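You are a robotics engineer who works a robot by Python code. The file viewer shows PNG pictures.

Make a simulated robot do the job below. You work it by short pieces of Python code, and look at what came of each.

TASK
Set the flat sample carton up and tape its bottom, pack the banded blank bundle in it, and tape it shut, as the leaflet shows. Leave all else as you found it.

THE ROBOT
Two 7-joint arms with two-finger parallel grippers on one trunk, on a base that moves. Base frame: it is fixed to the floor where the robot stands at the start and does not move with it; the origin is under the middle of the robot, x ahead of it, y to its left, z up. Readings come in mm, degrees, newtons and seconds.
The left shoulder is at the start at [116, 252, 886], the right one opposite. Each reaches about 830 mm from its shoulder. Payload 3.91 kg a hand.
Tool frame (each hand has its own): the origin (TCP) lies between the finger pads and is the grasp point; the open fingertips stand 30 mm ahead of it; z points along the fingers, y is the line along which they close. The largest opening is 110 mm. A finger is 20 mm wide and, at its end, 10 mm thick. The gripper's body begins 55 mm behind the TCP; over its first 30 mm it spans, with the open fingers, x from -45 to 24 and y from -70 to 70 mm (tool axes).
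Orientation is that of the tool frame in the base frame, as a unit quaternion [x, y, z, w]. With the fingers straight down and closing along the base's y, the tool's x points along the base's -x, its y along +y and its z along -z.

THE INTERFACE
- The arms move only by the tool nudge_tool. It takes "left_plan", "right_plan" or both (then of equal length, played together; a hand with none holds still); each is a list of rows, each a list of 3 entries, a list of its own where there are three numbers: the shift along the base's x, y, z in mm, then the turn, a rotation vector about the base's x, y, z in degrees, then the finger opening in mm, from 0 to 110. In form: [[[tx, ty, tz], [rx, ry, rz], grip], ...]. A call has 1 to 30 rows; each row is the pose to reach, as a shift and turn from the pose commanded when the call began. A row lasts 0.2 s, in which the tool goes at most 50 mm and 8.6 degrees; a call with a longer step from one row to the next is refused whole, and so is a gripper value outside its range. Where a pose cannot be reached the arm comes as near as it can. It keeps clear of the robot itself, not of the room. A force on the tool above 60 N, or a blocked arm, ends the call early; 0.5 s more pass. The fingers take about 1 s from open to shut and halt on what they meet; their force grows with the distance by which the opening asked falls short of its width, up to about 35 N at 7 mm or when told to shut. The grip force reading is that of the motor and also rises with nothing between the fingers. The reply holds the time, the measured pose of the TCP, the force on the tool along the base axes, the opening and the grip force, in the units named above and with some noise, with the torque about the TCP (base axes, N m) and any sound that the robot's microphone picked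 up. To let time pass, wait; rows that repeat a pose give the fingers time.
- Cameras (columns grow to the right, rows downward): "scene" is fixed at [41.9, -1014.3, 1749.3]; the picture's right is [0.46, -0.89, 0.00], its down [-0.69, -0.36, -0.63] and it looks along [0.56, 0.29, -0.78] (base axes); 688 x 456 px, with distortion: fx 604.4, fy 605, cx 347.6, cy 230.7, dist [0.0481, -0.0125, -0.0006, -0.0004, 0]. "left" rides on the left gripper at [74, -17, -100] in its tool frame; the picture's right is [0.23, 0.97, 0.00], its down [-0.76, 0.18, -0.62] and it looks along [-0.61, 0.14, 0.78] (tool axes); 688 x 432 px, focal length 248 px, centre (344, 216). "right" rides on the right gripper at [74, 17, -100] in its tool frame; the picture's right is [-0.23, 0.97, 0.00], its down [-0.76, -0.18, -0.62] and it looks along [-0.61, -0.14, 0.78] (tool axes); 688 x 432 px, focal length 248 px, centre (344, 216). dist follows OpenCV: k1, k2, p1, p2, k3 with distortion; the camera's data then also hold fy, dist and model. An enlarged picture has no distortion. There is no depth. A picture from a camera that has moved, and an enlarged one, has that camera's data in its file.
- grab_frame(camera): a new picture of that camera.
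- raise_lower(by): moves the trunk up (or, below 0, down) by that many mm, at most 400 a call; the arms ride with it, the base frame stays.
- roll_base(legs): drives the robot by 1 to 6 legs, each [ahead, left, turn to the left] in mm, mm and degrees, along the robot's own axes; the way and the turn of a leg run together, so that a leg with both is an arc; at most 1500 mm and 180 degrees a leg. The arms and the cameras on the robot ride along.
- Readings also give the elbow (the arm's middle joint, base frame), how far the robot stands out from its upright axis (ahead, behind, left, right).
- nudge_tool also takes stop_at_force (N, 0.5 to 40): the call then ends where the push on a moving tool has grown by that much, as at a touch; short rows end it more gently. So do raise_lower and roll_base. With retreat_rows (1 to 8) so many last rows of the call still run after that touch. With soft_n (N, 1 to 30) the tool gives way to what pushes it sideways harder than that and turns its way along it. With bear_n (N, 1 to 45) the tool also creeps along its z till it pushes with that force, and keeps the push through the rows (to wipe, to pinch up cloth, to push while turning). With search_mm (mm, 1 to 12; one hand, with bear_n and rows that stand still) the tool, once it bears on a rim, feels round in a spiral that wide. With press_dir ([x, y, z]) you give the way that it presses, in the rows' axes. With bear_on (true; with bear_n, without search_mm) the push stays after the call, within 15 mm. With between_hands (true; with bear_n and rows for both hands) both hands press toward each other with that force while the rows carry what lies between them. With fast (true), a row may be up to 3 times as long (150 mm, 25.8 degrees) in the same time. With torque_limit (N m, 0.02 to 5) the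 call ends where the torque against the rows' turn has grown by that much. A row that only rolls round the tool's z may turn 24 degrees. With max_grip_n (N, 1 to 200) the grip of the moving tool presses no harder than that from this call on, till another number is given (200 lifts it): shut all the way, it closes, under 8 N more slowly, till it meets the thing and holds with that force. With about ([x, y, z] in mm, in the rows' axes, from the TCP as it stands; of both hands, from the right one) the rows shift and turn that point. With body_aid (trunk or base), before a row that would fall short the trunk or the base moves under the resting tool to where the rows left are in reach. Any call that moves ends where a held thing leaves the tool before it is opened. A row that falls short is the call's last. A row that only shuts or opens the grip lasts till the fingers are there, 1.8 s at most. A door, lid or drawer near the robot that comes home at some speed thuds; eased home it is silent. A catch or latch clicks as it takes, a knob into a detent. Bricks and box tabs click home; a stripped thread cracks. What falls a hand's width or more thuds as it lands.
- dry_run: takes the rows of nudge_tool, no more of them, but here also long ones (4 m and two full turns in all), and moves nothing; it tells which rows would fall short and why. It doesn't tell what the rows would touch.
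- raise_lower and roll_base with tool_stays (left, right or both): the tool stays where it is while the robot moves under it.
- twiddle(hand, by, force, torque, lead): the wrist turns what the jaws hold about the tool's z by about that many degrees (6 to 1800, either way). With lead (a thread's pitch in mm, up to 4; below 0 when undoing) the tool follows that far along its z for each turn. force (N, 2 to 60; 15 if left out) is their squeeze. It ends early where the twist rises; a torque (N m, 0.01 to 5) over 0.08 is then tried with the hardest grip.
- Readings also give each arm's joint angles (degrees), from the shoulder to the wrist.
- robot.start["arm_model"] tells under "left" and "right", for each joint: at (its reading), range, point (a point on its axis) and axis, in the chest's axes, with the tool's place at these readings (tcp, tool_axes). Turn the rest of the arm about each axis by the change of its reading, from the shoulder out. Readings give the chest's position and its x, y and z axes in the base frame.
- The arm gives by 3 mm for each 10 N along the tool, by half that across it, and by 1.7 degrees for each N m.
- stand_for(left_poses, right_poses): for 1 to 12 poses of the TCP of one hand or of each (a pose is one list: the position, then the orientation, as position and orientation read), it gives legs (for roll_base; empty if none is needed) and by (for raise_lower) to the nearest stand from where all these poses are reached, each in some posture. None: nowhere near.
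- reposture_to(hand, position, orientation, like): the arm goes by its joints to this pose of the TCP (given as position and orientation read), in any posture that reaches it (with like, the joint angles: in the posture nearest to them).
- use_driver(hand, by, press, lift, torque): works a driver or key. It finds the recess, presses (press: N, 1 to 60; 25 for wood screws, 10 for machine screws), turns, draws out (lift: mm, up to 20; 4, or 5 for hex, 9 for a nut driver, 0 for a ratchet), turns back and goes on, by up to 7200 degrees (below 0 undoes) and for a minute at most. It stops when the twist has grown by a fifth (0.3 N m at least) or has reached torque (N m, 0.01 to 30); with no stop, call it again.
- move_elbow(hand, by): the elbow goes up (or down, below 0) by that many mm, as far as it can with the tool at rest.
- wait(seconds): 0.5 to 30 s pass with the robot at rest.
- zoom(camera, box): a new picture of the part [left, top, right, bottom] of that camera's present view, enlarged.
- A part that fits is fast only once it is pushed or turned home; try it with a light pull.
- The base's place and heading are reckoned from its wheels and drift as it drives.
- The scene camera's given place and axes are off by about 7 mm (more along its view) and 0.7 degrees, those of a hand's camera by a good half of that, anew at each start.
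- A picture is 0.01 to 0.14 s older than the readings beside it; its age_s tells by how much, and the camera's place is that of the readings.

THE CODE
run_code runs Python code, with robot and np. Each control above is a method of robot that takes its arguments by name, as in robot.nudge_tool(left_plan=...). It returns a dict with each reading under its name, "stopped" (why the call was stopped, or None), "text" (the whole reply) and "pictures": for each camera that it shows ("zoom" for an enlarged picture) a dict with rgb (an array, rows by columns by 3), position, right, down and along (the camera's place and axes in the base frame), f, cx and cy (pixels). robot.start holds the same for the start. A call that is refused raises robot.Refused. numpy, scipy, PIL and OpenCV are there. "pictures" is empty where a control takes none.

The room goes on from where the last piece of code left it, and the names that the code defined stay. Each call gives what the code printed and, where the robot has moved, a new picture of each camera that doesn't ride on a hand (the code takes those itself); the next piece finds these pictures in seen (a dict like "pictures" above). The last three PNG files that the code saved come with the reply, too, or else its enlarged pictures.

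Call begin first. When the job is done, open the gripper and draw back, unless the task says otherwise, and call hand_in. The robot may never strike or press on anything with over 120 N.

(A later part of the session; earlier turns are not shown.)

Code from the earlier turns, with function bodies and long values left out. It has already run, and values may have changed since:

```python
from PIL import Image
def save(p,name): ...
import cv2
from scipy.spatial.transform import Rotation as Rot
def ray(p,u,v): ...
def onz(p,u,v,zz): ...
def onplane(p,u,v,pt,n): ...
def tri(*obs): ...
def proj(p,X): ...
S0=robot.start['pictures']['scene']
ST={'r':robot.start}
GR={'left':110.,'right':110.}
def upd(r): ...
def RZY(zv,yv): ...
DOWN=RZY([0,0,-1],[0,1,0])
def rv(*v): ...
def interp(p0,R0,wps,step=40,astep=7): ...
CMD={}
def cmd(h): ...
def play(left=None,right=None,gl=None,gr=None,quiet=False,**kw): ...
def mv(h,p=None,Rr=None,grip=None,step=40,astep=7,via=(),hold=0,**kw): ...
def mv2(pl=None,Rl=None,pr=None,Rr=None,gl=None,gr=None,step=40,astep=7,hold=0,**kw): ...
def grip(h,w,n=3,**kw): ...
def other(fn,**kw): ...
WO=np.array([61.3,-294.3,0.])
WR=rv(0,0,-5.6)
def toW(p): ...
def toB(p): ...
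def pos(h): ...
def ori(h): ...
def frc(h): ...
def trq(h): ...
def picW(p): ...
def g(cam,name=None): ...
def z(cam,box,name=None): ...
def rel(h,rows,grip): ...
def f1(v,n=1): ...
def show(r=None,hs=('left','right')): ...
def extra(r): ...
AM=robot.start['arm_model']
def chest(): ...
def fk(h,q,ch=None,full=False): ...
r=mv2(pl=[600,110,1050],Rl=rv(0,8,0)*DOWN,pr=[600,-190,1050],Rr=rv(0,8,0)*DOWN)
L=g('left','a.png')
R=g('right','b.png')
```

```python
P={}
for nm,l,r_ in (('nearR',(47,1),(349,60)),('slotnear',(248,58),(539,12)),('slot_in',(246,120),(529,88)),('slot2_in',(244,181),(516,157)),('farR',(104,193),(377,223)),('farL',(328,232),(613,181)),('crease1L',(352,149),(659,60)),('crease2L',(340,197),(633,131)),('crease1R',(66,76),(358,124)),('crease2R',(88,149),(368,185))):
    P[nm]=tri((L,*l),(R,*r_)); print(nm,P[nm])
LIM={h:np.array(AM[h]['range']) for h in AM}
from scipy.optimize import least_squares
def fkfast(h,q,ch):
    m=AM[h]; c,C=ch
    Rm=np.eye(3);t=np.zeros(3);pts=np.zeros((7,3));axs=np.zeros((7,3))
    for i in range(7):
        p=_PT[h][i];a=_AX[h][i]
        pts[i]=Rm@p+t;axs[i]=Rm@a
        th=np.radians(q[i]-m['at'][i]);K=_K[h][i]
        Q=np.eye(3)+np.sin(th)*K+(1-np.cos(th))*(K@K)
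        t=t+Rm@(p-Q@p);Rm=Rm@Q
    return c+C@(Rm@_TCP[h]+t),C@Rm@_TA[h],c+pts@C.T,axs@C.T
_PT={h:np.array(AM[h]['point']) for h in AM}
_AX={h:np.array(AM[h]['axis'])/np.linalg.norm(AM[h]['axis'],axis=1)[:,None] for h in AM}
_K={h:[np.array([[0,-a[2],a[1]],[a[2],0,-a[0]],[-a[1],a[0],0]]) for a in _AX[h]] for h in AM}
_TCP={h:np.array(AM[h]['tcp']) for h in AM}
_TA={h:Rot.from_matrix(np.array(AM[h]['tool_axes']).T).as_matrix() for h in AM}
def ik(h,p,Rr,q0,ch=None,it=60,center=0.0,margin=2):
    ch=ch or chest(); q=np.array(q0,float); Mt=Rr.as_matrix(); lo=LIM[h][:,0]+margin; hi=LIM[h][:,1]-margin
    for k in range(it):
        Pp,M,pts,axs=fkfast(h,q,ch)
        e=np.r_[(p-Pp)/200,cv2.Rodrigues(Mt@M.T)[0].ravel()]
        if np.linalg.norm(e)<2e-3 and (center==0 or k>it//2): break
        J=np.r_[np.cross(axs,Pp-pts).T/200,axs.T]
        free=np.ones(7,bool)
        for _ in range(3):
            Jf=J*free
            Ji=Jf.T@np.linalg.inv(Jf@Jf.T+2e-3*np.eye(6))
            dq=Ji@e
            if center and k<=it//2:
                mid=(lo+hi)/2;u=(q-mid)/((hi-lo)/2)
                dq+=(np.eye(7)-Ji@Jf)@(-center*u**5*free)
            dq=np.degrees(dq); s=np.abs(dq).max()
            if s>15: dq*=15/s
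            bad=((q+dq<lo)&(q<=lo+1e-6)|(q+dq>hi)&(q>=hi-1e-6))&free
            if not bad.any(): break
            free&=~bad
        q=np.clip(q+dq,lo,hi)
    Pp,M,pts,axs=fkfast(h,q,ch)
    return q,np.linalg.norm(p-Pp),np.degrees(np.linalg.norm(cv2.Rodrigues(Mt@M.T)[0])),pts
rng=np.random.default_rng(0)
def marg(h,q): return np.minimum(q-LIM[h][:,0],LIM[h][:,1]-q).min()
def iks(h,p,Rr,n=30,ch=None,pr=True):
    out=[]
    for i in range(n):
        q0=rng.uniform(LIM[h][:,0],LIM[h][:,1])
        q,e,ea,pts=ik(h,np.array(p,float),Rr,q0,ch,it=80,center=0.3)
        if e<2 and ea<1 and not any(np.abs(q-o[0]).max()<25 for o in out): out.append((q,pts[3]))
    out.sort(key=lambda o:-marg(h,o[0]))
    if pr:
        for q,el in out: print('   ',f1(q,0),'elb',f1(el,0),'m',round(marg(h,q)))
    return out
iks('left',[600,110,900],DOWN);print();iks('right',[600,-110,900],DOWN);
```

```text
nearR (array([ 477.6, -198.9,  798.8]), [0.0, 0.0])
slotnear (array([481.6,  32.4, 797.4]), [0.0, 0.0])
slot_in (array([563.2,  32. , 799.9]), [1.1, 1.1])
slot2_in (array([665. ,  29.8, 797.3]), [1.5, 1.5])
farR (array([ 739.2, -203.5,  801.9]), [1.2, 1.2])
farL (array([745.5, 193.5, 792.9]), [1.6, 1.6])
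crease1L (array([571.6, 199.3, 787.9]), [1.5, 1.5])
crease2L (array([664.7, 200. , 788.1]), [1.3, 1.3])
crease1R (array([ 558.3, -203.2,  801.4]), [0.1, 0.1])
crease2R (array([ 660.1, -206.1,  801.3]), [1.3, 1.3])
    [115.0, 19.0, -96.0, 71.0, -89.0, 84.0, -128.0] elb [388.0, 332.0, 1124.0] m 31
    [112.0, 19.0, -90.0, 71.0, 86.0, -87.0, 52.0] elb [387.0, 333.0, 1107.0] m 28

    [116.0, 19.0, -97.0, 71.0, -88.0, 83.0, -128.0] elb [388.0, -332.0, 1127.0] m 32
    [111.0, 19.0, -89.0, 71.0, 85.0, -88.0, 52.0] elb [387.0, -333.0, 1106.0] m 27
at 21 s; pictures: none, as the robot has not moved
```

```python
for h,s in (('left',1),('right',-1)):
    for p,Q in (([450,s*280,1100],DOWN),([450,s*280,1100],rv(0,0,-s*90)*DOWN),([500,s*200,1100],rv(0,-45,0)*DOWN)):
        print(h,p); iks(h,p,Q,n=25)
```

```text
left [450, 280, 1100]
    [-15.0, 129.0, 55.0, 110.0, 119.0, -86.0, 49.0] elb [229.0, 495.0, 1296.0] m 18
    [-14.0, 129.0, 55.0, 110.0, -61.0, 86.0, -131.0] elb [228.0, 494.0, 1297.0] m 18
    [138.0, 56.0, -89.0, 110.0, -72.0, 103.0, -124.0] elb [261.0, 511.0, 1211.0] m 12
    [137.0, 56.0, -89.0, 110.0, 108.0, -103.0, 56.0] elb [261.0, 511.0, 1211.0] m 12
left [450, 280, 1100]
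    [-15.0, 129.0, 55.0, 110.0, 119.0, -86.0, -41.0] elb [228.0, 495.0, 1296.0] m 18
    [142.0, 56.0, -94.0, 110.0, -71.0, 101.0, 145.0] elb [257.0, 511.0, 1223.0] m 14
    [-5.0, 135.0, 42.0, 110.0, -55.0, 79.0, 134.0] elb [215.0, 475.0, 1334.0] m 12
    [137.0, 56.0, -88.0, 110.0, 108.0, -103.0, -34.0] elb [262.0, 511.0, 1211.0] m 12
left [500, 200, 1100]
    [131.0, 52.0, -86.0, 131.0, -117.0, 87.0, -101.0] elb [286.0, 495.0, 1194.0] m 13
    [-18.0, 133.0, 60.0, 131.0, -111.0, 68.0, -92.0] elb [249.0, 479.0, 1298.0] m 13
    [128.0, 52.0, -82.0, 131.0, 62.0, -89.0, 78.0] elb [289.0, 495.0, 1185.0] m 13
    [-20.0, 132.0, 61.0, 131.0, 69.0, -69.0, 88.0] elb [251.0, 481.0, 1292.0] m 13
right [450, -280, 1100]
    [-15.0, 129.0, 55.0, 110.0, 119.0, -86.0, 49.0] elb [228.0, -495.0, 1296.0] m 18
    [-14.0, 129.0, 55.0, 110.0, -61.0, 86.0, -131.0] elb [228.0, -494.0, 1297.0] m 18
    [138.0, 56.0, -89.0, 110.0, -72.0, 103.0, -124.0] elb [261.0, -511.0, 1211.0] m 12
    [137.0, 56.0, -88.0, 110.0, 107.0, -103.0, 56.0] elb [261.0, -511.0, 1210.0] m 12
right [450, -280, 1100]
    [-14.0, 129.0, 55.0, 110.0, 119.0, -86.0, -41.0] elb [228.0, -494.0, 1298.0] m 18
    [142.0, 56.0, -94.0, 110.0, -71.0, 101.0, 145.0] elb [256.0, -511.0, 1222.0] m 14
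    [-5.0, 134.0, 42.0, 110.0, -55.0, 79.0, 134.0] elb [215.0, -475.0, 1333.0] m 13
    [137.0, 56.0, -88.0, 110.0, 107.0, -103.0, -34.0] elb [261.0, -511.0, 1210.0] m 12
right [500, -200, 1100]
    [129.0, 52.0, -84.0, 131.0, -118.0, 88.0, -102.0] elb [287.0, -495.0, 1188.0] m 13
    [-17.0, 133.0, 58.0, 131.0, -111.0, 67.0, -92.0] elb [247.0, -477.0, 1302.0] m 13
    [125.0, 51.0, -79.0, 131.0, 61.0, -91.0, 77.0] elb [291.0, -494.0, 1175.0] m 13
    [-20.0, 132.0, 62.0, 131.0, 68.0, -69.0, 87.0] elb [251.0, -481.0, 1291.0] m 13
at 21 s; pictures: none, as the robot has not moved
```

```python
def repost(h,p,Rr,like=None):
    kw=dict(hand=h,position=[float(v) for v in toB(p)],orientation=[float(v) for v in (WR*Rr).as_quat()])
    if like is not None: kw['like']=[float(v) for v in like]
    r=upd(robot.reposture_to(**kw)); CMD.pop(h,None); show(r,(h,)); return r
mv2(pl=[400,330,1120],Rl=DOWN,pr=[400,-330,1120],Rr=DOWN,quiet=True)
repost('left',[400,330,1100],DOWN,[125,60,-75,115,-72,100,-124])
repost('right',[400,-330,1100],DOWN,[125,60,-75,115,108,-100,56]);
```

```text
t 29.4 stopped: None baseW [0.3, 0.0] 0.0 chestW [46.7, -1.0, 1147.6]
  left [399.8, 329.7, 1099.6] z [0.0, -0.0, -1.0] y [-0.0, 1.0, -0.0] F [0.4, -0.7, -0.5] T [-0.03, -0.01, 0.03] w 109.9 gf 0.0
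    q [133.0, 68.1, -80.8, 119.1, -72.1, 107.9, -125.3] elb [211.0, 550.0, 1188.0]
t 35.3 stopped: None baseW [0.3, 0.0] 0.0 chestW [46.8, -1.1, 1147.3]
  right [399.6, -330.2, 1098.9] z [-0.0, 0.0, -1.0] y [0.0, 1.0, 0.0] F [0.1, -0.7, -0.4] T [-0.02, 0.03, 0.0] w 110.2 gf 0.2
    q [123.5, 67.1, -69.6, 119.1, 106.4, -111.6, 56.1] elb [218.0, -547.0, 1167.0]
at 35 s; pictures: scene
```

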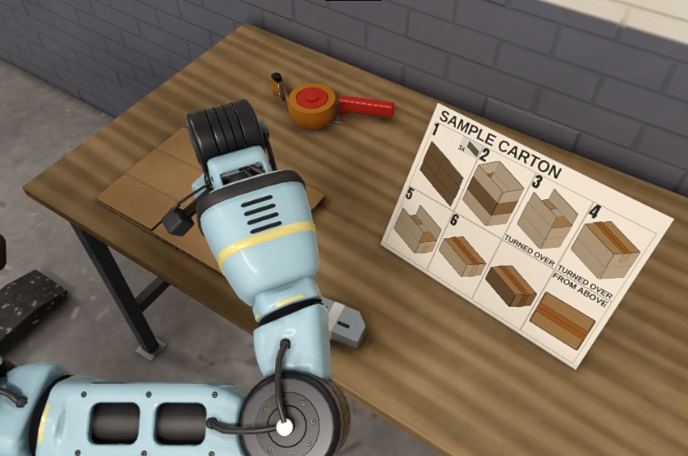

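```python
def qnow(h): return np.array(ST['r'][h+'_joint angles'],float)
def chk(h,wps,q0=None,start=None,ch=None,pr=True,step=40,astep=8):
    p0,R0=start or cmd(h); q=qnow(h) if q0 is None else np.array(q0,float)
    worst=0;mm=999
    for wp in wps:
        for p,Q in interp(p0,R0,[wp],step,astep):
            q,e,ea,pts=ik(h,p,Q,q,ch,it=20,center=0.03); worst=max(worst,e+ea*3); mm=min(mm,marg(h,q))
        p0,R0=np.array(wp[0],float),wp[1]
        if pr: print('  ',h,f1(p0,0),'q',f1(q,0),'err',round(e,1),round(ea,1),'elb',f1(pts[3],0),'worst',round(worst,1),'minmarg',round(mm))
    return q,worst,mm
def dry(**kw):
    args={}
    for h in ('left','right'):
        if h in kw: args[h+'_plan']=rel(h,[(np.array(p,float),Q) for p,Q in kw[h]],GR[h])
    r=robot.dry_run(**args); print(r['text']); return r
Ql=rv(0,0,-25)*rv(0,-65,0)*DOWN
chk('left',[([420,150,900],Ql)]); dry(left=[([420,150,900],Ql)])
Qr=rv(0,0,130)*rv(0,-40,0)*DOWN
chk('right',[([330,-480,1000],Qr)]); dry(right=[([330,-480,1000],Qr)]);
```

```text
left [420.0, 150.0, 900.0] q [18.0, 26.0, -17.0, 142.0, -162.0, 58.0, -170.0] err 8.6 3.5 elb [49.0, 389.0, 835.0] worst 45.8 minmarg 2
left hand would fall short: row 1 (row 1: joint 4 at its end (1 is at the shoulder); short by 145.0 mm and 37.0 degrees; the last pose is in reach with the trunk moved by 50.0 mm; with body_aid the robot looks for a place from which the rows are in reach)
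   right [330.0, -480.0, 1000.0] q [101.0, 89.0, -72.0, 97.0, 126.0, -111.0, -115.0] err 0.0 0.0 elb [100.0, -585.0, 1138.0] worst 0.0 minmarg 4
every row is in reach
at 35 s; pictures: scene
```

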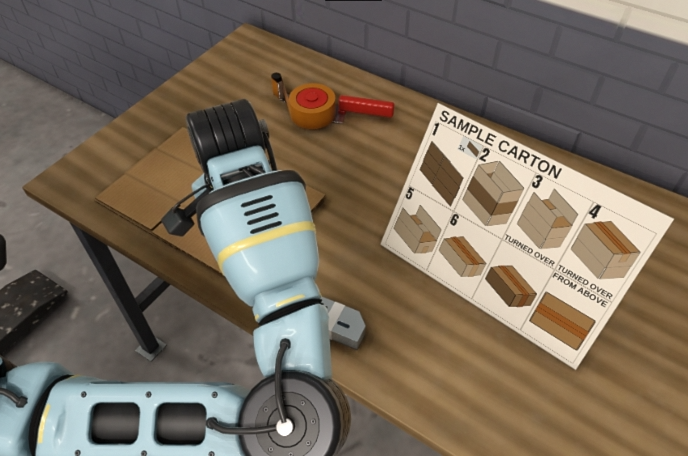

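```python
Ql=rv(0,0,-10)*rv(0,-28,0)*DOWN
q,w,m=chk('left',[([370,110,855],Ql)])
if w<3:
    mv2(pl=[370,110,855],Rl=Ql,pr=[330,-480,1000],Rr=Qr)
    L=g('left','a.png');R=g('right','b.png')
    u=proj(L,[480,30,792]);print(u)
    c=z('left',[u[0]-110,u[1]-60,u[0]+110,u[1]+60],'c.png')
```

```text
left [370.0, 110.0, 855.0] q [104.0, 36.0, -105.0, 140.0, -142.0, 87.0, -81.0] err 0.0 0.0 elb [342.0, 425.0, 1069.0] worst 5.5 minmarg 2
at 35 s; pictures: none, as the robot has not moved
```

```python
Ql=rv(0,0,-5)*rv(0,-25,0)*DOWN
dry(left=[([375,130,850],Ql)])
mv2(pl=[375,130,850],Rl=Ql,pr=[330,-480,1000],Rr=Qr)
L=g('left','a.png');R=g('right','b.png')
u=proj(L,[480,30,792]);print(u)
c=z('left',[u[0]-110,u[1]-60,u[0]+110,u[1]+60],'c.png')
```

```text
every row is in reach
t 39.8 stopped: None baseW [0.3, 0.0] 0.0 chestW [47.5, -1.2, 1145.9]
  left [375.6, 129.8, 850.1] z [0.42, -0.03, -0.91] y [0.09, 1.0, 0.0] F [0.7, 0.5, 0.6] T [-0.0, 0.03, -0.04] w 109.9 gf 0.0
    q [104.1, 39.3, -104.0, 138.9, -137.9, 87.2, -80.7] elb [332.0, 442.0, 1068.0]
  right [329.6, -480.3, 999.8] z [-0.41, 0.5, -0.76] y [-0.76, -0.65, -0.0] F [-0.0, 0.2, -1.3] T [0.02, 0.02, 0.0] w 110.2 gf 0.1
    q [98.9, 89.0, -70.5, 96.5, 125.8, -111.7, -115.2] elb [102.0, -586.0, 1137.0]
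[234.3 193.9]
at 40 s; pictures: scene, a.png, b.png, c.png
```

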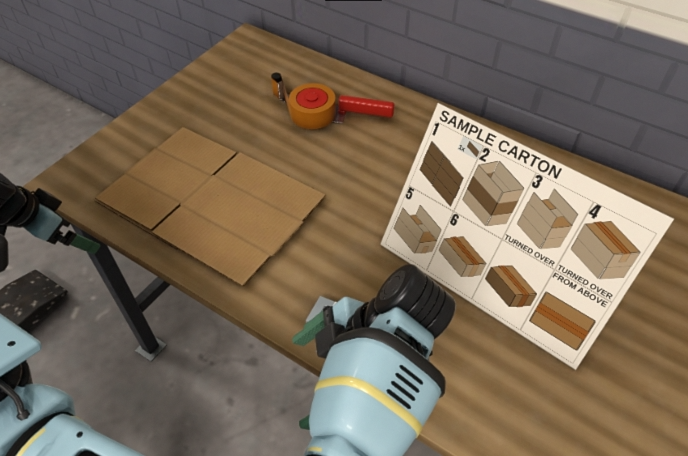

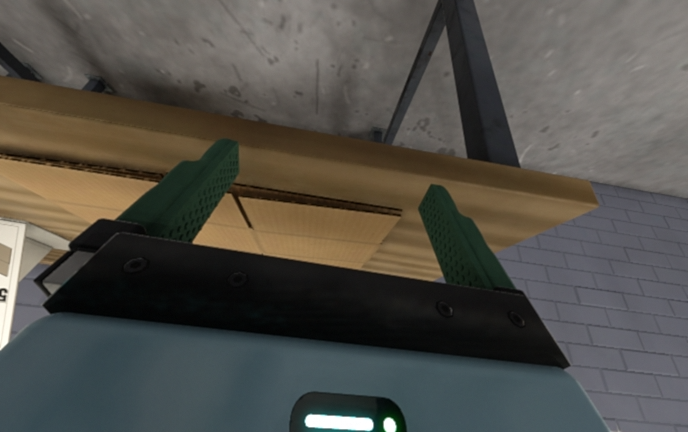

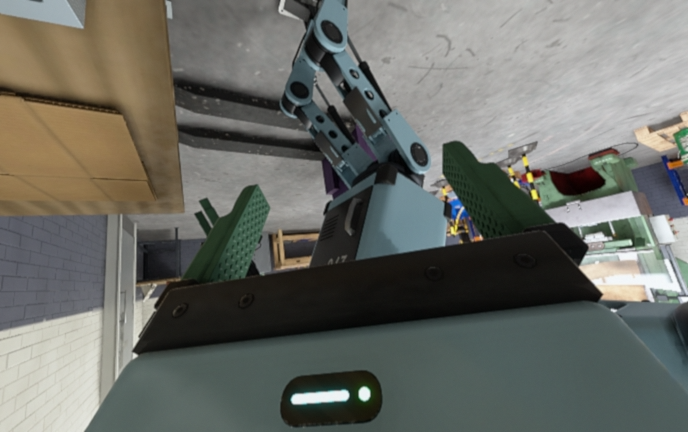

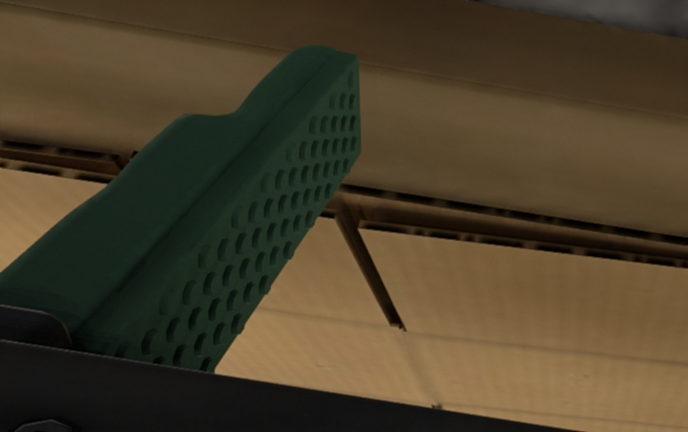

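```python
mv('left',[380,200,1000],rv(0,-15,0)*DOWN,quiet=True)
mv2(pl=[450,280,1020],Rl=rv(0,-15,0)*DOWN,pr=[450,-280,1020],Rr=rv(0,-15,0)*DOWN,quiet=True)
S0w=picW(S0)
for nm,uv,zt in (('roll',(312,97),840),('handleend',(393,108),830),('handlestart',(341,101),830),('roller',(276,76),840),('leafA',(381,244),785),('leafB',(577,369),785),('bundle',(336,317),812)):
    print(nm,onz(S0w,*uv,zt))
r=other('roll_base',legs=[[130,0,0]]); print(r['stands out'])
```

```text
roll [964.3 -24.3 840. ]
handleend [1044.8 -198.6  830. ]
handlestart [999.8 -82.6 830. ]
roller [981.6  94.9 840. ]
leafA [ 715.6 -366.5  785. ]
leafB [ 666.2 -789.4  785. ]
bundle [ 511.5 -394.1  812. ]
t 47.3 stopped: None baseW [129.2, -5.0] -0.3 chestW [175.9, -2.5, 1140.7]
  left [578.1, 274.8, 1019.5] z [0.26, 0.0, -0.97] y [0.01, 1.0, 0.0] F [-0.6, 0.0, -0.4] T [0.01, -0.02, -0.02] w 109.9 gf 0.0
    q [126.0, 63.9, -86.2, 126.4, -93.3, 90.3, -118.0] elb [366.0, 535.0, 1160.0]
  right [575.0, -282.8, 1021.0] z [0.26, -0.0, -0.97] y [0.0, 1.0, -0.0] F [0.5, 0.3, 0.4] T [-0.01, -0.03, 0.01] w 110.2 gf 0.0
    q [112.6, 62.6, -70.2, 126.3, 84.1, -97.1, 61.7] elb [371.0, -538.0, 1127.0]
[476.0, 293.0, 604.0, 605.0]
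at 47 s; pictures: scene
```

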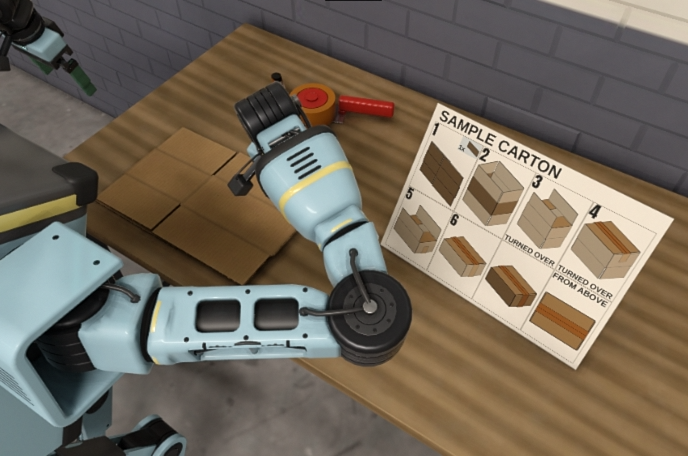

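```python
Ql=rv(0,0,-15)*rv(0,-25,0)*DOWN; Qr=rv(0,0,15)*rv(0,-25,0)*DOWN
chk('left',[([860,130,950],Ql)]);chk('right',[([860,-130,950],Qr)])
dry(left=[([860,130,950],Ql)],right=[([860,-130,950],Qr)])
mv2(pl=[860,130,950],Rl=Ql,pr=[860,-130,950],Rr=Qr)
L=g('left','a.png');R=g('right','b.png')
```

```text
left [860.0, 130.0, 950.0] q [117.0, 17.0, -91.0, 55.0, -101.0, 66.0, -155.0] err 0.0 0.0 elb [522.0, 316.0, 1127.0] worst 0.0 minmarg 17
   right [860.0, -130.0, 950.0] q [112.0, 15.0, -80.0, 53.0, 71.0, -71.0, 24.0] err 0.0 0.0 elb [521.0, -314.0, 1106.0] worst 0.0 minmarg 20
every row is in reach
t 49.7 stopped: None baseW [129.4, -5.1] -0.3 chestW [175.0, -2.2, 1142.9]
  left [858.8, 130.9, 951.0] z [0.41, -0.11, -0.91] y [0.26, 0.97, -0.0] F [-0.1, -0.6, -0.7] T [0.03, -0.03, -0.02] w 109.9 gf 0.1
    q [115.1, 17.4, -87.7, 55.5, -102.7, 67.5, -154.9] elb [522.0, 318.0, 1124.0]
  right [860.3, -130.5, 949.2] z [0.41, 0.11, -0.91] y [-0.26, 0.97, 0.0] F [-0.5, 0.6, 1.0] T [0.0, -0.01, 0.01] w 110.2 gf 0.1
    q [109.8, 14.5, -75.8, 52.9, 67.5, -72.2, 22.6] elb [521.0, -313.0, 1098.0]
at 50 s; pictures: scene, a.png, b.png
```

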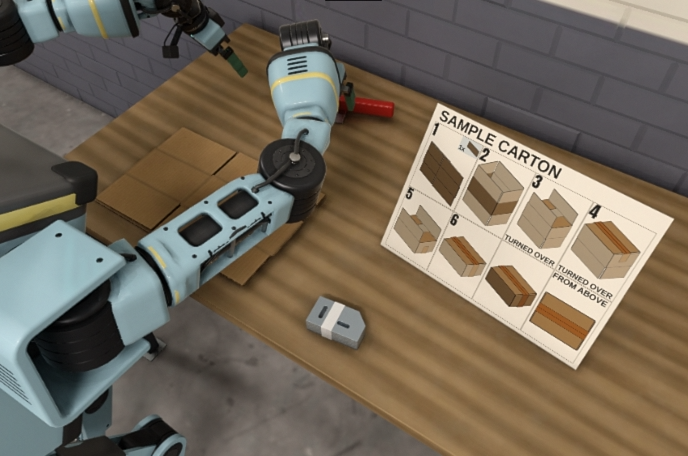

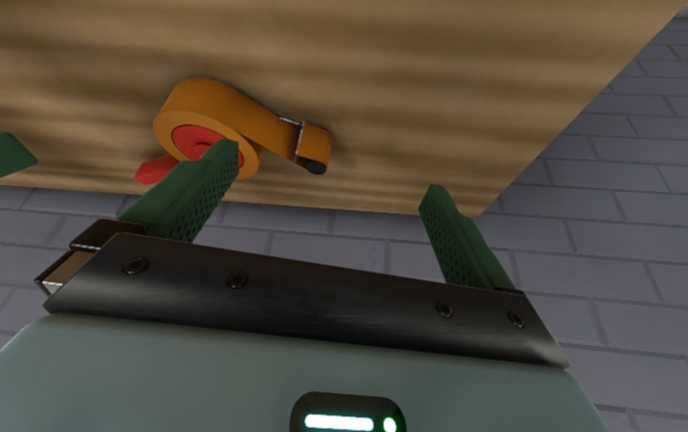

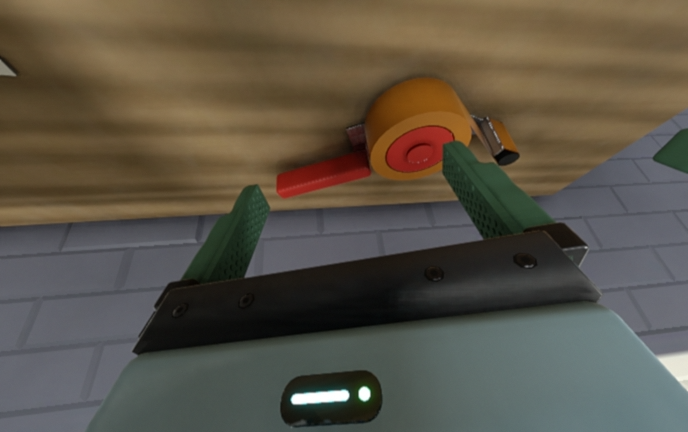

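```python
def RZX(zv,xv):
    zv=np.array(zv,float);zv/=np.linalg.norm(zv);xv=np.array(xv,float);xv-=zv*(xv@zv);xv/=np.linalg.norm(xv)
    return Rot.from_matrix(np.c_[xv,np.cross(zv,xv),zv])
gunA=[z('left',[230,90,370,190],'a.png'),z('right',[430,90,550,180],'b.png')]
mv('right',[700,-250,1000],DOWN,quiet=True)
Q0=cmd('left')[1]
wps=[([880,120,960],Q0*rv(0,0,-90)),([900,100,960],Q0*rv(0,0,-170)),([960,70,930],RZX([0.6,-0.1,-0.8],[1,0,0]))]
q,w,m=chk('left',wps)
if w<3:
    mv('left',*wps[-1],via=wps[:-1],astep=8)
    L=g('left','c.png')
```

```text
left [880.0, 120.0, 960.0] q [116.0, 11.0, -86.0, 43.0, -101.0, 68.0, -71.0] err 0.0 0.0 elb [527.0, 280.0, 1126.0] worst 0.0 minmarg 24
   left [900.0, 100.0, 960.0] q [116.0, -2.0, -85.0, 19.0, -98.0, 66.0, -3.0] err 0.0 0.0 elb [526.0, 206.0, 1129.0] worst 0.1 minmarg 17
   left [960.0, 70.0, 930.0] q [112.0, -4.0, -94.0, 19.0, -100.0, 48.0, 31.0] err 38.9 0.2 elb [522.0, 193.0, 1097.0] worst 39.4 minmarg 14
at 51 s; pictures: scene, a.png, b.png
```

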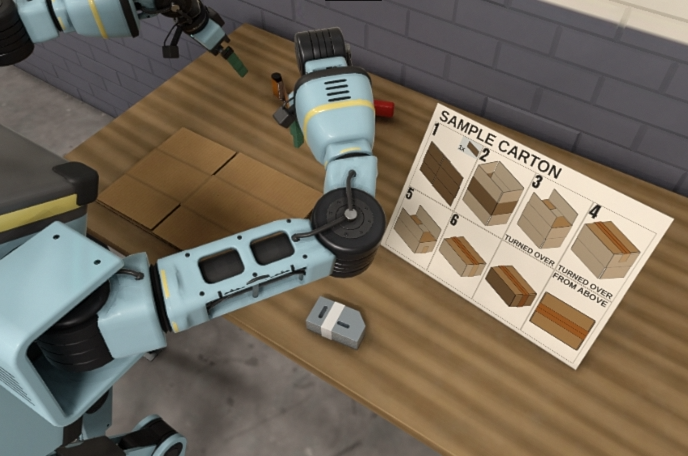

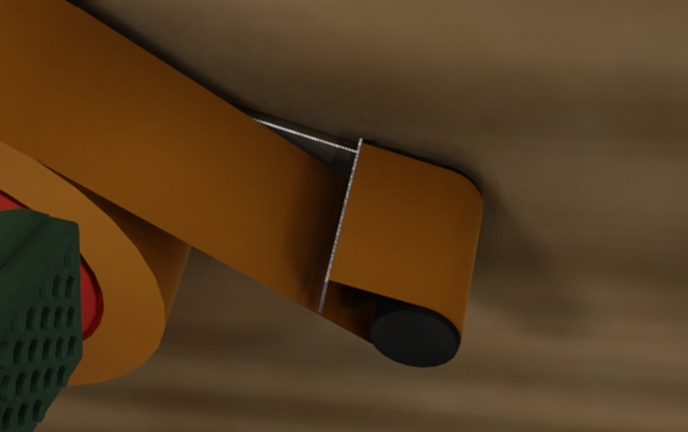

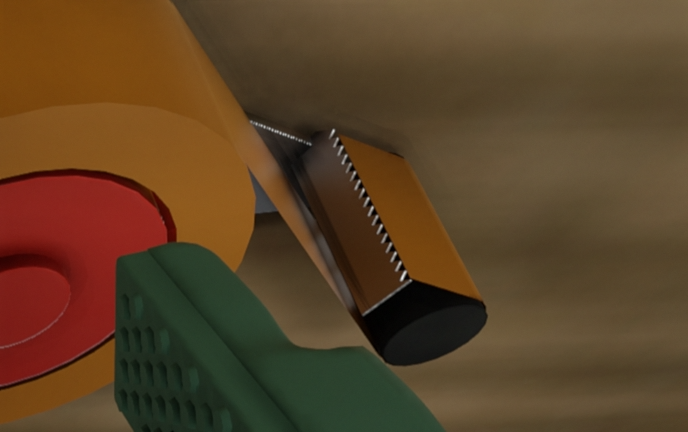

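```python
wps=[([870,130,960],Q0*rv(0,0,-90)),([880,120,960],Q0*rv(0,0,-150)),([915,70,925],RZX([0.68,-0.2,-0.7],[1,-0.3,0]))]
q,w,m=chk('left',wps)
if w<3:
    mv('left',*wps[-1],via=wps[:-1],astep=8)
    L=g('left','a.png')
    u=proj(L,[975,50,820]);print(u,L['position'])
    c=z('left',[u[0]-110,u[1]-70,u[0]+110,u[1]+70],'b.png')
```

```text
left [870.0, 130.0, 960.0] q [116.0, 15.0, -86.0, 50.0, -102.0, 68.0, -68.0] err 0.0 0.0 elb [524.0, 303.0, 1125.0] worst 0.0 minmarg 24
   left [880.0, 120.0, 960.0] q [116.0, 11.0, -85.0, 43.0, -102.0, 68.0, -11.0] err 0.0 0.0 elb [527.0, 280.0, 1125.0] worst 0.0 minmarg 24
   left [915.0, 70.0, 925.0] q [110.0, 9.0, -89.0, 47.0, -117.0, 44.0, 31.0] err 0.0 0.0 elb [525.0, 271.0, 1088.0] worst 0.0 minmarg 24
t 56.9 stopped: None baseW [129.5, -5.1] -0.3 chestW [175.6, -3.5, 1140.2]
  left [914.9, 71.4, 927.6] z [0.68, -0.2, -0.7] y [-0.29, -0.96, -0.01] F [-0.4, 0.1, 0.6] T [0.01, 0.02, 0.02] w 109.9 gf 0.1
    q [105.3, 9.3, -77.5, 47.7, -125.7, 47.9, 28.1] elb [523.0, 274.0, 1072.0]
[341.3 160.9] [ 900.9   93.5 1049.6]
at 57 s; pictures: scene, a.png, b.png
```

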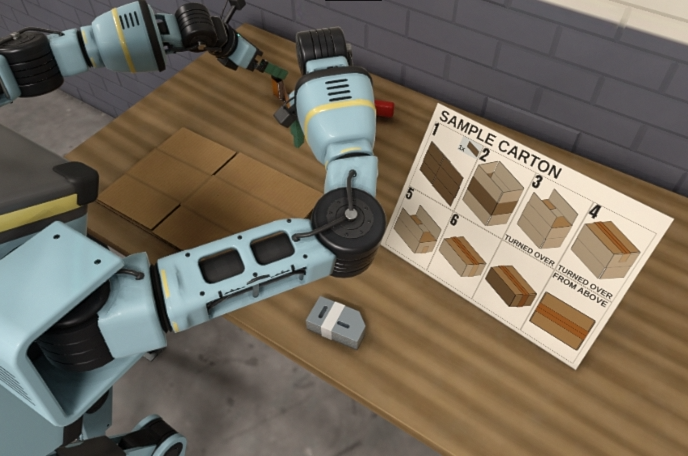

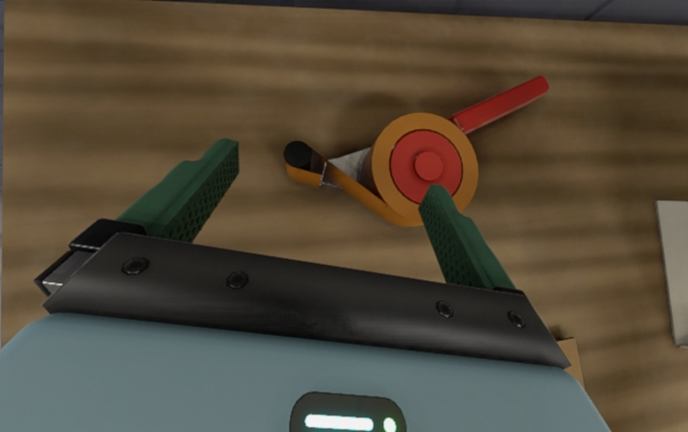

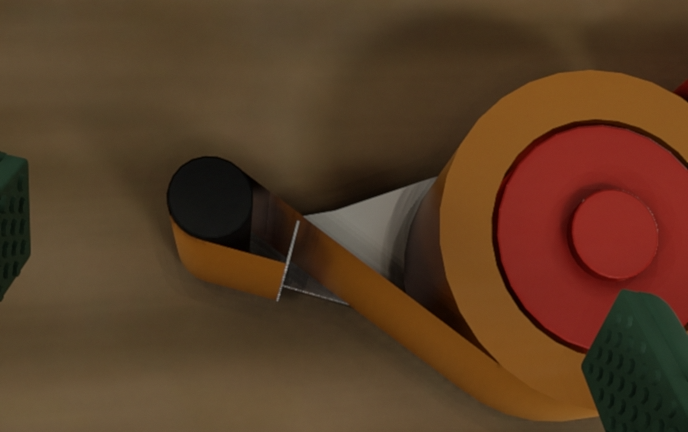

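```python
gunT=c; gunL=L
print('roller',tri((c,210,197),(gunA[0],415,335),(gunA[1],435,333)))
print('tiptop',tri((gunA[0],328,282),(gunA[1],411,279)))
print('backtop',tri((gunA[0],321,312),(gunA[1],363,315),(c,298,221)))
print('tipbot',tri((gunA[0],361,139),(gunA[1],332,130),(c,278,300)))
print('hub',tri((c,615,234),(R,420,153)))
print('hend',tri((L,545,83),(R,279,190)))
def ortho(p,x0,x1,y0,y1,zz,s=2.,name=None,grid=20,lab=40):
    # up = +x, left = +y
    xs=np.arange(x1,x0,-1/s);ys=np.arange(y1,y0,-1/s)
    X=np.stack(np.broadcast_arrays(xs[:,None],ys[None,:],zz),-1)-p['position']
    cx,cy,cz=X@p['right'],X@p['down'],X@p['along']
    xn,yn=cx/cz,cy/cz
    if 'dist' in p and p['dist'] is not None:
        k=p['dist'];r2=xn**2+yn**2;f_=1+k[0]*r2+k[1]*r2**2
        xn,yn=xn*f_+2*k[2]*xn*yn+k[3]*(r2+2*xn**2),yn*f_+k[2]*(r2+2*yn**2)+2*k[3]*xn*yn
    u=(p['cx']+p['f']*xn).astype('float32');v=(p['cy']+p.get('fy',p['f'])*yn).astype('float32')
    u[cz<=0]=-1
    im=cv2.remap(np.asarray(p['rgb']).astype('uint8'),u,v,cv2.INTER_CUBIC).copy()
    ov=im.copy()
    for x in range(int(np.ceil(x0/grid))*grid,int(x1)+1,grid):
        cv2.line(ov,(0,int((x1-x)*s)),(im.shape[1],int((x1-x)*s)),(0,255,255),1)
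    for y in range(int(np.ceil(y0/grid))*grid,int(y1)+1,grid):
        cv2.line(ov,(int((y1-y)*s),0),(int((y1-y)*s),im.shape[0]),(0,255,255),1)
    im=cv2.addWeighted(im,.8,ov,.2,0)
    for x in range(int(np.ceil(x0/lab))*lab,int(x1)+1,lab): cv2.putText(im,str(x),(0,int((x1-x)*s)+4),0,.38,(255,255,255),1)
    for y in range(int(np.ceil(y0/lab))*lab,int(y1)+1,lab): cv2.putText(im,str(y),(int((y1-y)*s)-10,10),0,.38,(255,255,255),1)
    if name: Image.fromarray(im).save(name)
    return im
d=z('left',[270,50,570,240])
ortho(d,880,1090,-230,130,836,2.5,'a.png');
e=z('left',[430,60,560,150],'b.png')
```

```text
roller (array([976.5,  86.6, 834. ]), [5.4, 5.3, 2.3])
tiptop (array([951.3,  63.6, 836.4]), [0.9, 0.9])
backtop (array([968.1,  62.5, 833.7]), [5.0, 1.9, 5.0])
tipbot (array([956.5,  66.7, 783. ]), [5.0, 1.8, 5.1])
hub (array([957.9, -30.6, 833.3]), [1.4, 1.4])
hend (array([1046.9, -199.9,  816.1]), [4.2, 4.2])
at 57 s; pictures: a.png, b.png
```

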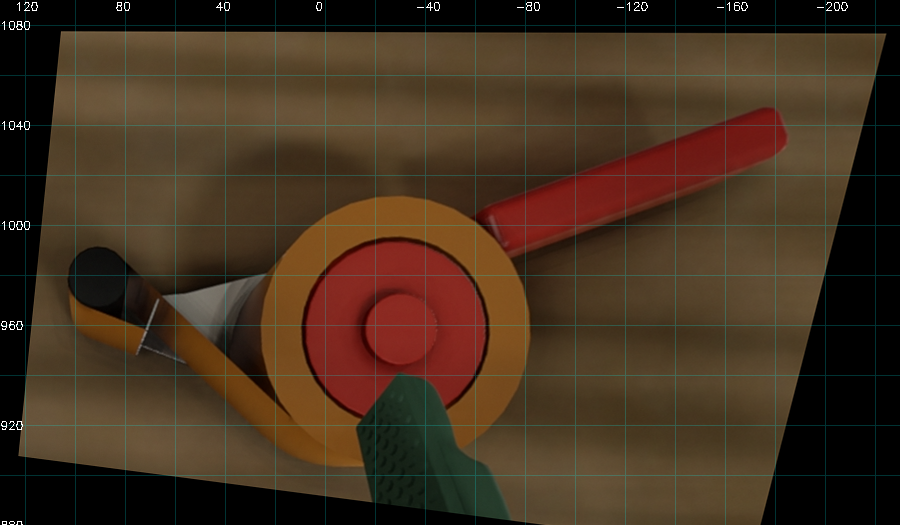

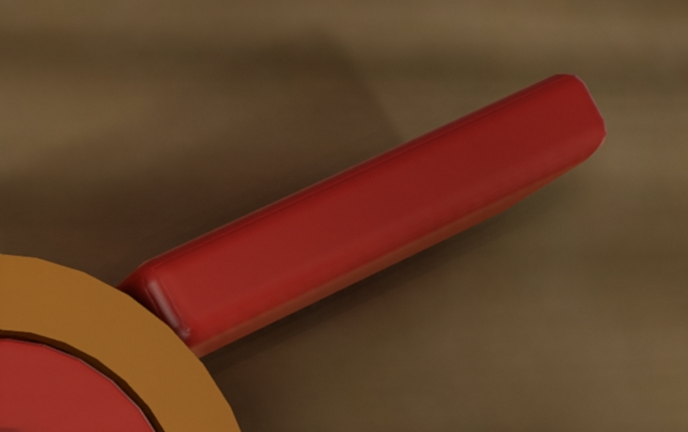

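```python
def campose(h,raw):
    return raw
obs={'left':[],'right':[]}
TG=np.array([[563,31,799],[665,30,799],[483,32,799],[745,28,799]],float)
def snap(h):
    r=robot.grab_frame(camera=h); p=picW(r['pictures'][h]); zs=[]
    for X in TG:
        u=proj(p,X)
        if 30<u[0]<658 and 22<u[1]<235: zs.append(z(h,[u[0]-57,u[1]-36,u[0]+57,u[1]+36]) if (57<u[0]<631 and u[1]>36) else None)
        else: zs.append(None)
    obs[h].append((p,zs))
def run_views(h,views):
    for p,Q in views:
        q,w,m=chk(h,[(p,Q)],pr=False)
        if w>3: print('skip',p,w); continue
        r=mv(h,p,Q,astep=8,quiet=True,hold=2); extra(r)
        snap(h)
mv('right',[560,-330,1000],DOWN,quiet=True)
def V(p,yaw,tilt): return (np.array(p,float),rv(0,0,yaw)*rv(0,tilt,0)*DOWN)
views=[([700,120,930],RZX([0.45,-0.2,-0.85],[1,-0.3,0])),V([620,30,900],180,15),V([640,60,950],-140,0),V([610,80,900],-90,-20),V([610,20,930],-90,5),V([620,60,900],-45,-5),V([620,30,930],0,0),V([570,60,880],-10,-20)]
run_views('left',views)
print(len(obs['left']),[sum(zz is not None for zz in o[1]) for o in obs['left']]); show()
```

```text
skip [620.  60. 900.] 82.20287709206661
skip [620.  30. 930.] 199.70628937987794
skip [570.  60. 880.] 122.91484630473431
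5 [2, 2, 4, 4, 4]
t 66.6 stopped: None baseW [129.5, -5.0] -0.3 chestW [176.4, -2.4, 1138.3]
  left [611.7, 22.2, 929.7] z [0.0, 0.08, -1.0] y [1.0, -0.0, 0.0] F [0.5, 0.2, 0.5] T [-0.06, -0.02, 0.02] w 109.9 gf 0.0
    q [107.5, 13.7, -79.8, 93.7, -100.4, 103.2, 168.4] elb [520.0, 299.0, 1080.0]
  right [561.9, -329.8, 997.7] z [0.0, -0.0, -1.0] y [-0.0, 1.0, -0.0] F [-0.6, -0.1, -0.5] T [-0.02, 0.02, -0.01] w 110.2 gf 0.0
    q [109.2, 66.1, -69.6, 118.4, 93.2, -103.0, 51.7] elb [354.0, -547.0, 1117.0]
at 67 s; pictures: scene, 090_zoom.png, 091_zoom.png, 092_zoom.png
```

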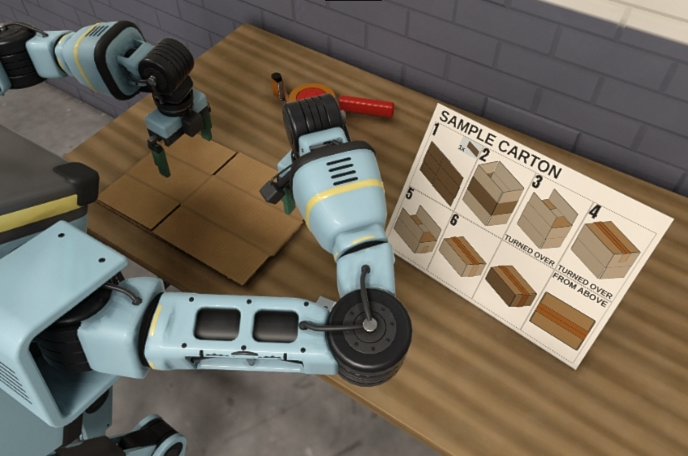

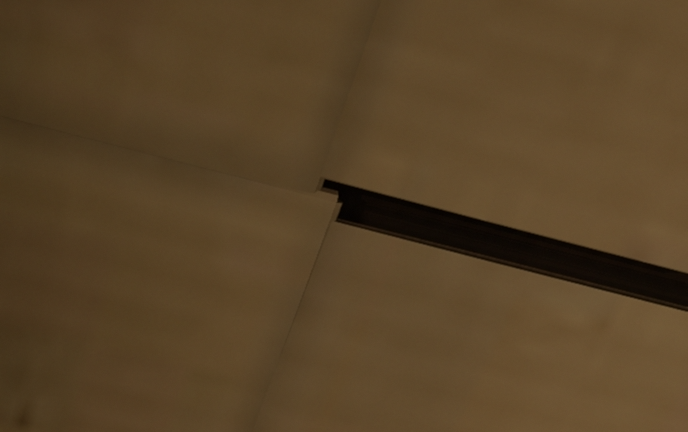

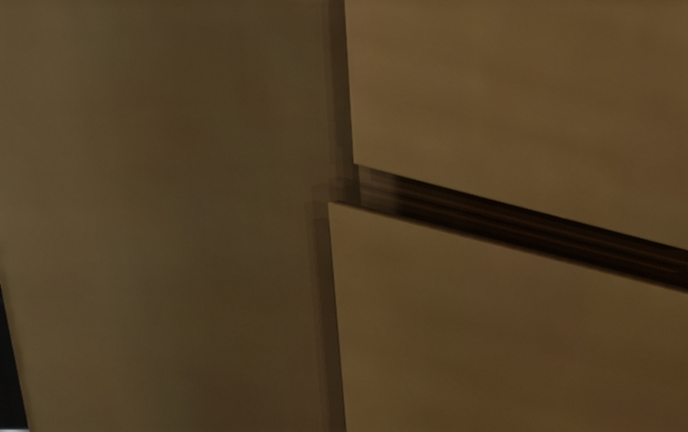

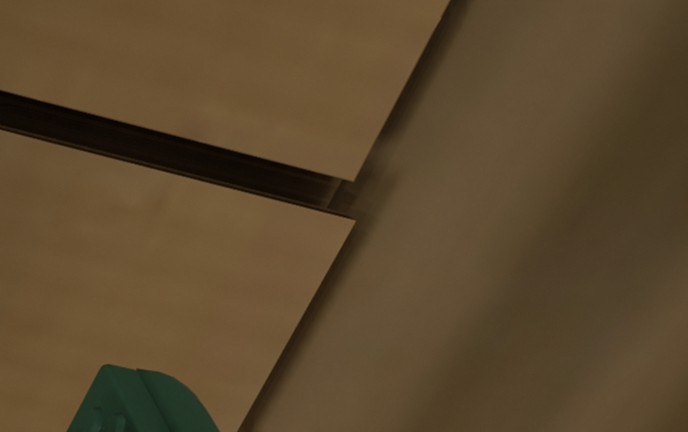

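```python
views=[V([630,60,930],-170,0),V([620,50,900],100,10),V([620,30,930],45,0),V([600,60,900],15,-15)]
run_views('left',views)
mv('left',[560,330,1000],DOWN,quiet=True)
views=[V([620,-10,930],0,0),V([590,10,890],20,-20),V([620,0,900],90,-15),V([620,10,930],140,0),V([630,20,900],180,10),V([630,10,930],60,0),V([630,10,930],-40,0),V([630,10,900],-90,10)]
run_views('right',views)
for h in obs: print(len(obs[h]),[sum(zz is not None for zz in o[1]) for o in obs[h]])
show()
def sheet(h,name):
    rows=[]
    for k in range(4):
        row=[]
        for p,zs in obs[h]:
            X=TG[k]
            row.append(np.zeros((120,120,3),'uint8') if zs[k] is None else ortho(zs[k],X[0]-15,X[0]+15,X[1]-15,X[1]+15,X[2],4,grid=1000,lab=1000)[:120,:120])
        rows.append(np.hstack(row))
    Image.fromarray(np.vstack(rows)).save(name)
sheet('left','a.png');sheet('right','b.png')
```

```text
9 [2, 2, 4, 4, 4, 2, 4, 3, 2]
8 [2, 3, 4, 4, 2, 3, 3, 4]
t 96.4 stopped: None baseW [129.5, -5.1] -0.3 chestW [175.5, -3.0, 1146.0]
  left [561.3, 333.9, 1001.0] z [-0.0, 0.0, -1.0] y [-0.0, 1.0, 0.0] F [0.7, 0.2, -0.3] T [-0.0, 0.02, 0.02] w 109.9 gf 0.1
    q [121.6, 68.8, -85.7, 118.5, -84.3, 96.9, -129.6] elb [341.0, 546.0, 1153.0]
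  right [632.6, 8.4, 899.1] z [-0.0, 0.18, -0.98] y [1.0, -0.0, -0.0] F [0.1, 0.7, 0.7] T [0.02, 0.03, 0.0] w 110.2 gf 0.1
    q [103.6, 14.4, -81.3, 89.2, 80.2, -85.4, 163.2] elb [515.0, -309.0, 1068.0]
at 96 s; pictures: scene, a.png, b.png
```

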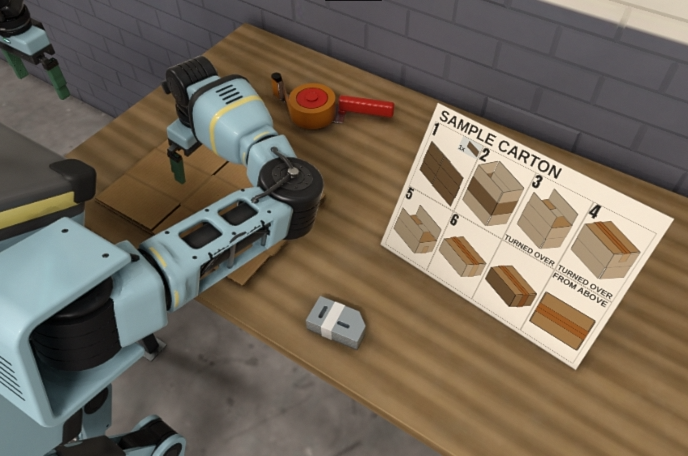

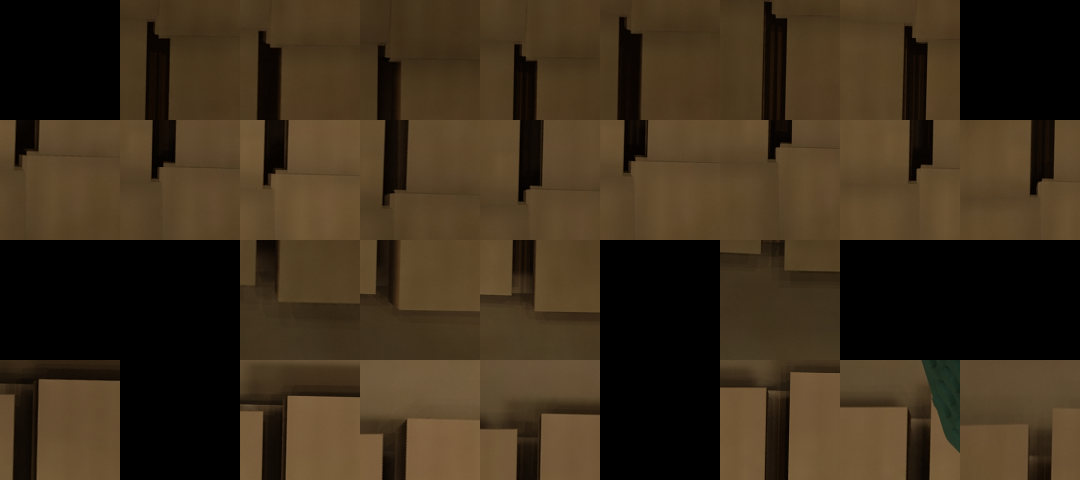

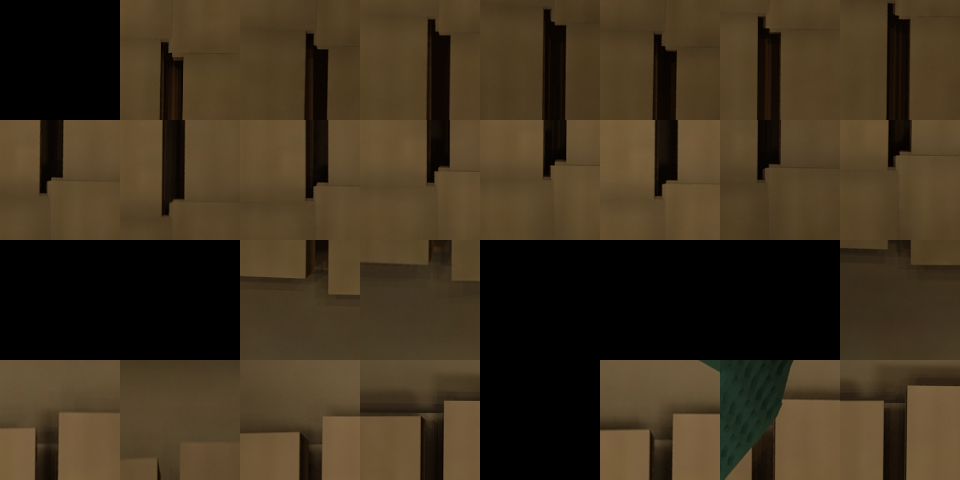

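```python
pk={'left':{0:{1:(147,22),2:(258,31),3:(378,45),4:(514,44),5:(619,17),6:(764,2),7:(904,26)},
 1:{0:(15,167),1:(151,180),2:(263,186),3:(383,206),4:(519,202),5:(624,173),6:(768,159),7:(909,182),8:(1030,195)},
 2:{2:(278,301),3:(399,309),4:(535,311),6:(785,270)},3:{0:(39,379),2:(288,396),3:(407,419),4:(541,414),6:(790,372),8:(1052,408)}},
 'right':{0:{1:(161,41),2:(305,33),3:(427,19),4:(543,9),5:(654,34),6:(757,17),7:(888,3)},
 1:{0:(40,193),1:(162,215),2:(306,199),3:(427,184),4:(543,178),5:(655,197),6:(757,181),7:(888,167)},
 2:{2:(328,294),3:(452,280),7:(911,264)},3:{0:(59,412),1:(181,442),2:(323,416),3:(444,401),5:(673,413),7:(907,385)}}}
OB=[]
for h in pk:
    for k in pk[h]:
        for i,(u,v) in pk[h][k].items():
            zp=obs[h][i][1][k];X=TG[k]+[15-(v-120*k)/4,15-(u-120*i)/4,0]
            Cm=np.c_[zp['right'],zp['down'],zp['along']]
            d_=Cm.T@(X-zp['position']);OB.append((h,k,i,zp['position'],Cm,d_/np.linalg.norm(d_)))
def res(x,raw=False):
    out=[]
    for h,k,i,o,Cm,d_ in OB:
        c_=x[:6] if h=='left' else x[6:12]
        oo=o+Cm@c_[:3];dd=Cm@Rot.from_rotvec(c_[3:],degrees=True).apply(d_)
        X=x[12+3*k:15+3*k];out.append(np.cross(X-oo,dd))
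    out=np.array(out)
    if raw: return out
    return np.r_[out.ravel()/0.8,x[:3]/4,x[3:6]/.4,x[6:9]/4,x[9:12]/.4]
s=least_squares(res,np.r_[np.zeros(12),TG.ravel()])
print(f1(s.x[:6],2),f1(s.x[6:12],2));print(s.x[12:].reshape(4,3))
e=np.linalg.norm(res(s.x,True),axis=1);print(e.mean(),e.max());print(e)
print(f1(np.sqrt(np.diag(np.linalg.inv(s.jac.T@s.jac))),2))
```

```text
[2.71, -0.75, 2.46, -0.18, 0.44, -0.16] [-3.32, -1.9, -2.83, -0.65, -0.0, 0.27]
[[570.5  34.7 790.8]
 [665.8  33.1 790.8]
 [481.5  30.1 791.1]
 [755.4  25.8 791.4]]
0.6032077980428842 1.976405535780823
[0.8 0.6 0.4 0.8 0.2 0.6 2.  0.2 1.  0.4 0.5 0.6 0.4 0.8 1.8 0.9 0.7 0.3 1.  0.3 0.1 0.3 0.3 0.8 0.6 0.4 0.6 0.3 0.9 0.4 0.9 0.4 0.9 0.3 0.7 0.2 0.8 0.2 0.9
 0.4 0.8 0.6 0.6 0.7 0.2 0.8 0.3 0.3 0.9 0.6]
[1.06, 1.17, 0.93, 0.24, 0.22, 0.18, 1.06, 1.12, 1.0, 0.23, 0.23, 0.19, 0.34, 0.3, 0.83, 0.26, 0.22, 0.78, 0.81, 0.55, 0.97, 0.58, 0.44, 0.82]
at 96 s; pictures: none, as the robot has not moved
```

```python
CAL={'left':s.x[:6].copy(),'right':s.x[6:12].copy()}
def fix(cam,p):
    if cam not in CAL: return p
    c_=CAL[cam];q=dict(p);Cm=np.c_[p['right'],p['down'],p['along']]
    q['position']=p['position']+Cm@c_[:3];C2=Cm@Rot.from_rotvec(c_[3:],degrees=True).as_matrix()
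    q['right'],q['down'],q['along']=C2.T
    return q
def g(cam,name=None):
    p=fix(cam,picW(robot.grab_frame(camera=cam)['pictures'][cam]))
    if name: save(p,name)
    return p
def z(cam,box,name=None):
    p=fix(cam,picW(robot.zoom(camera=cam,box=[int(v) for v in box])['pictures']['zoom']))
    if name: save(p,name)
    return p
gT=fix('left',gunT);gA=[fix('left',gunA[0]),fix('right',gunA[1])];gL=fix('left',gunL);gD=fix('left',d);gR=fix('right',R)
print('roller',tri((gT,210,197),(gA[0],415,335),(gA[1],435,333)))
print('tiptop',tri((gA[0],328,282),(gA[1],411,279)))
print('backtop',tri((gA[0],321,312),(gA[1],363,315),(gT,298,221)))
print('tipbot',tri((gA[0],361,139),(gA[1],332,130),(gT,278,300)))
print('hub',tri((gT,615,234),(gR,420,153)))
print('hend',tri((gL,545,83),(gR,279,190)))
mv('right',[630,-100,960],rv(0,0,0)*DOWN,quiet=True)
mv2(pl=[630,200,960],Rl=DOWN,pr=[630,-180,960],Rr=DOWN,quiet=True)
L=g('left');R=g('right')
ortho(L,420,800,-60,300,783,2,'a.png');ortho(R,420,800,-300,60,790,2,'b.png');
```

```text
roller (array([977.9,  86.5, 833.3]), [1.2, 0.7, 1.0])
tiptop (array([956.9,  67. , 833.1]), [0.5, 0.5])
backtop (array([969.7,  62.3, 833. ]), [0.1, 0.7, 0.7])
tipbot (array([958. ,  66.4, 782.3]), [0.0, 0.7, 0.7])
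hub (array([957.1, -33.7, 835.1]), [1.2, 1.2])
hend (array([1046.5, -203.4,  817.2]), [3.7, 3.7])
at 101 s; pictures: scene, a.png, b.png
```

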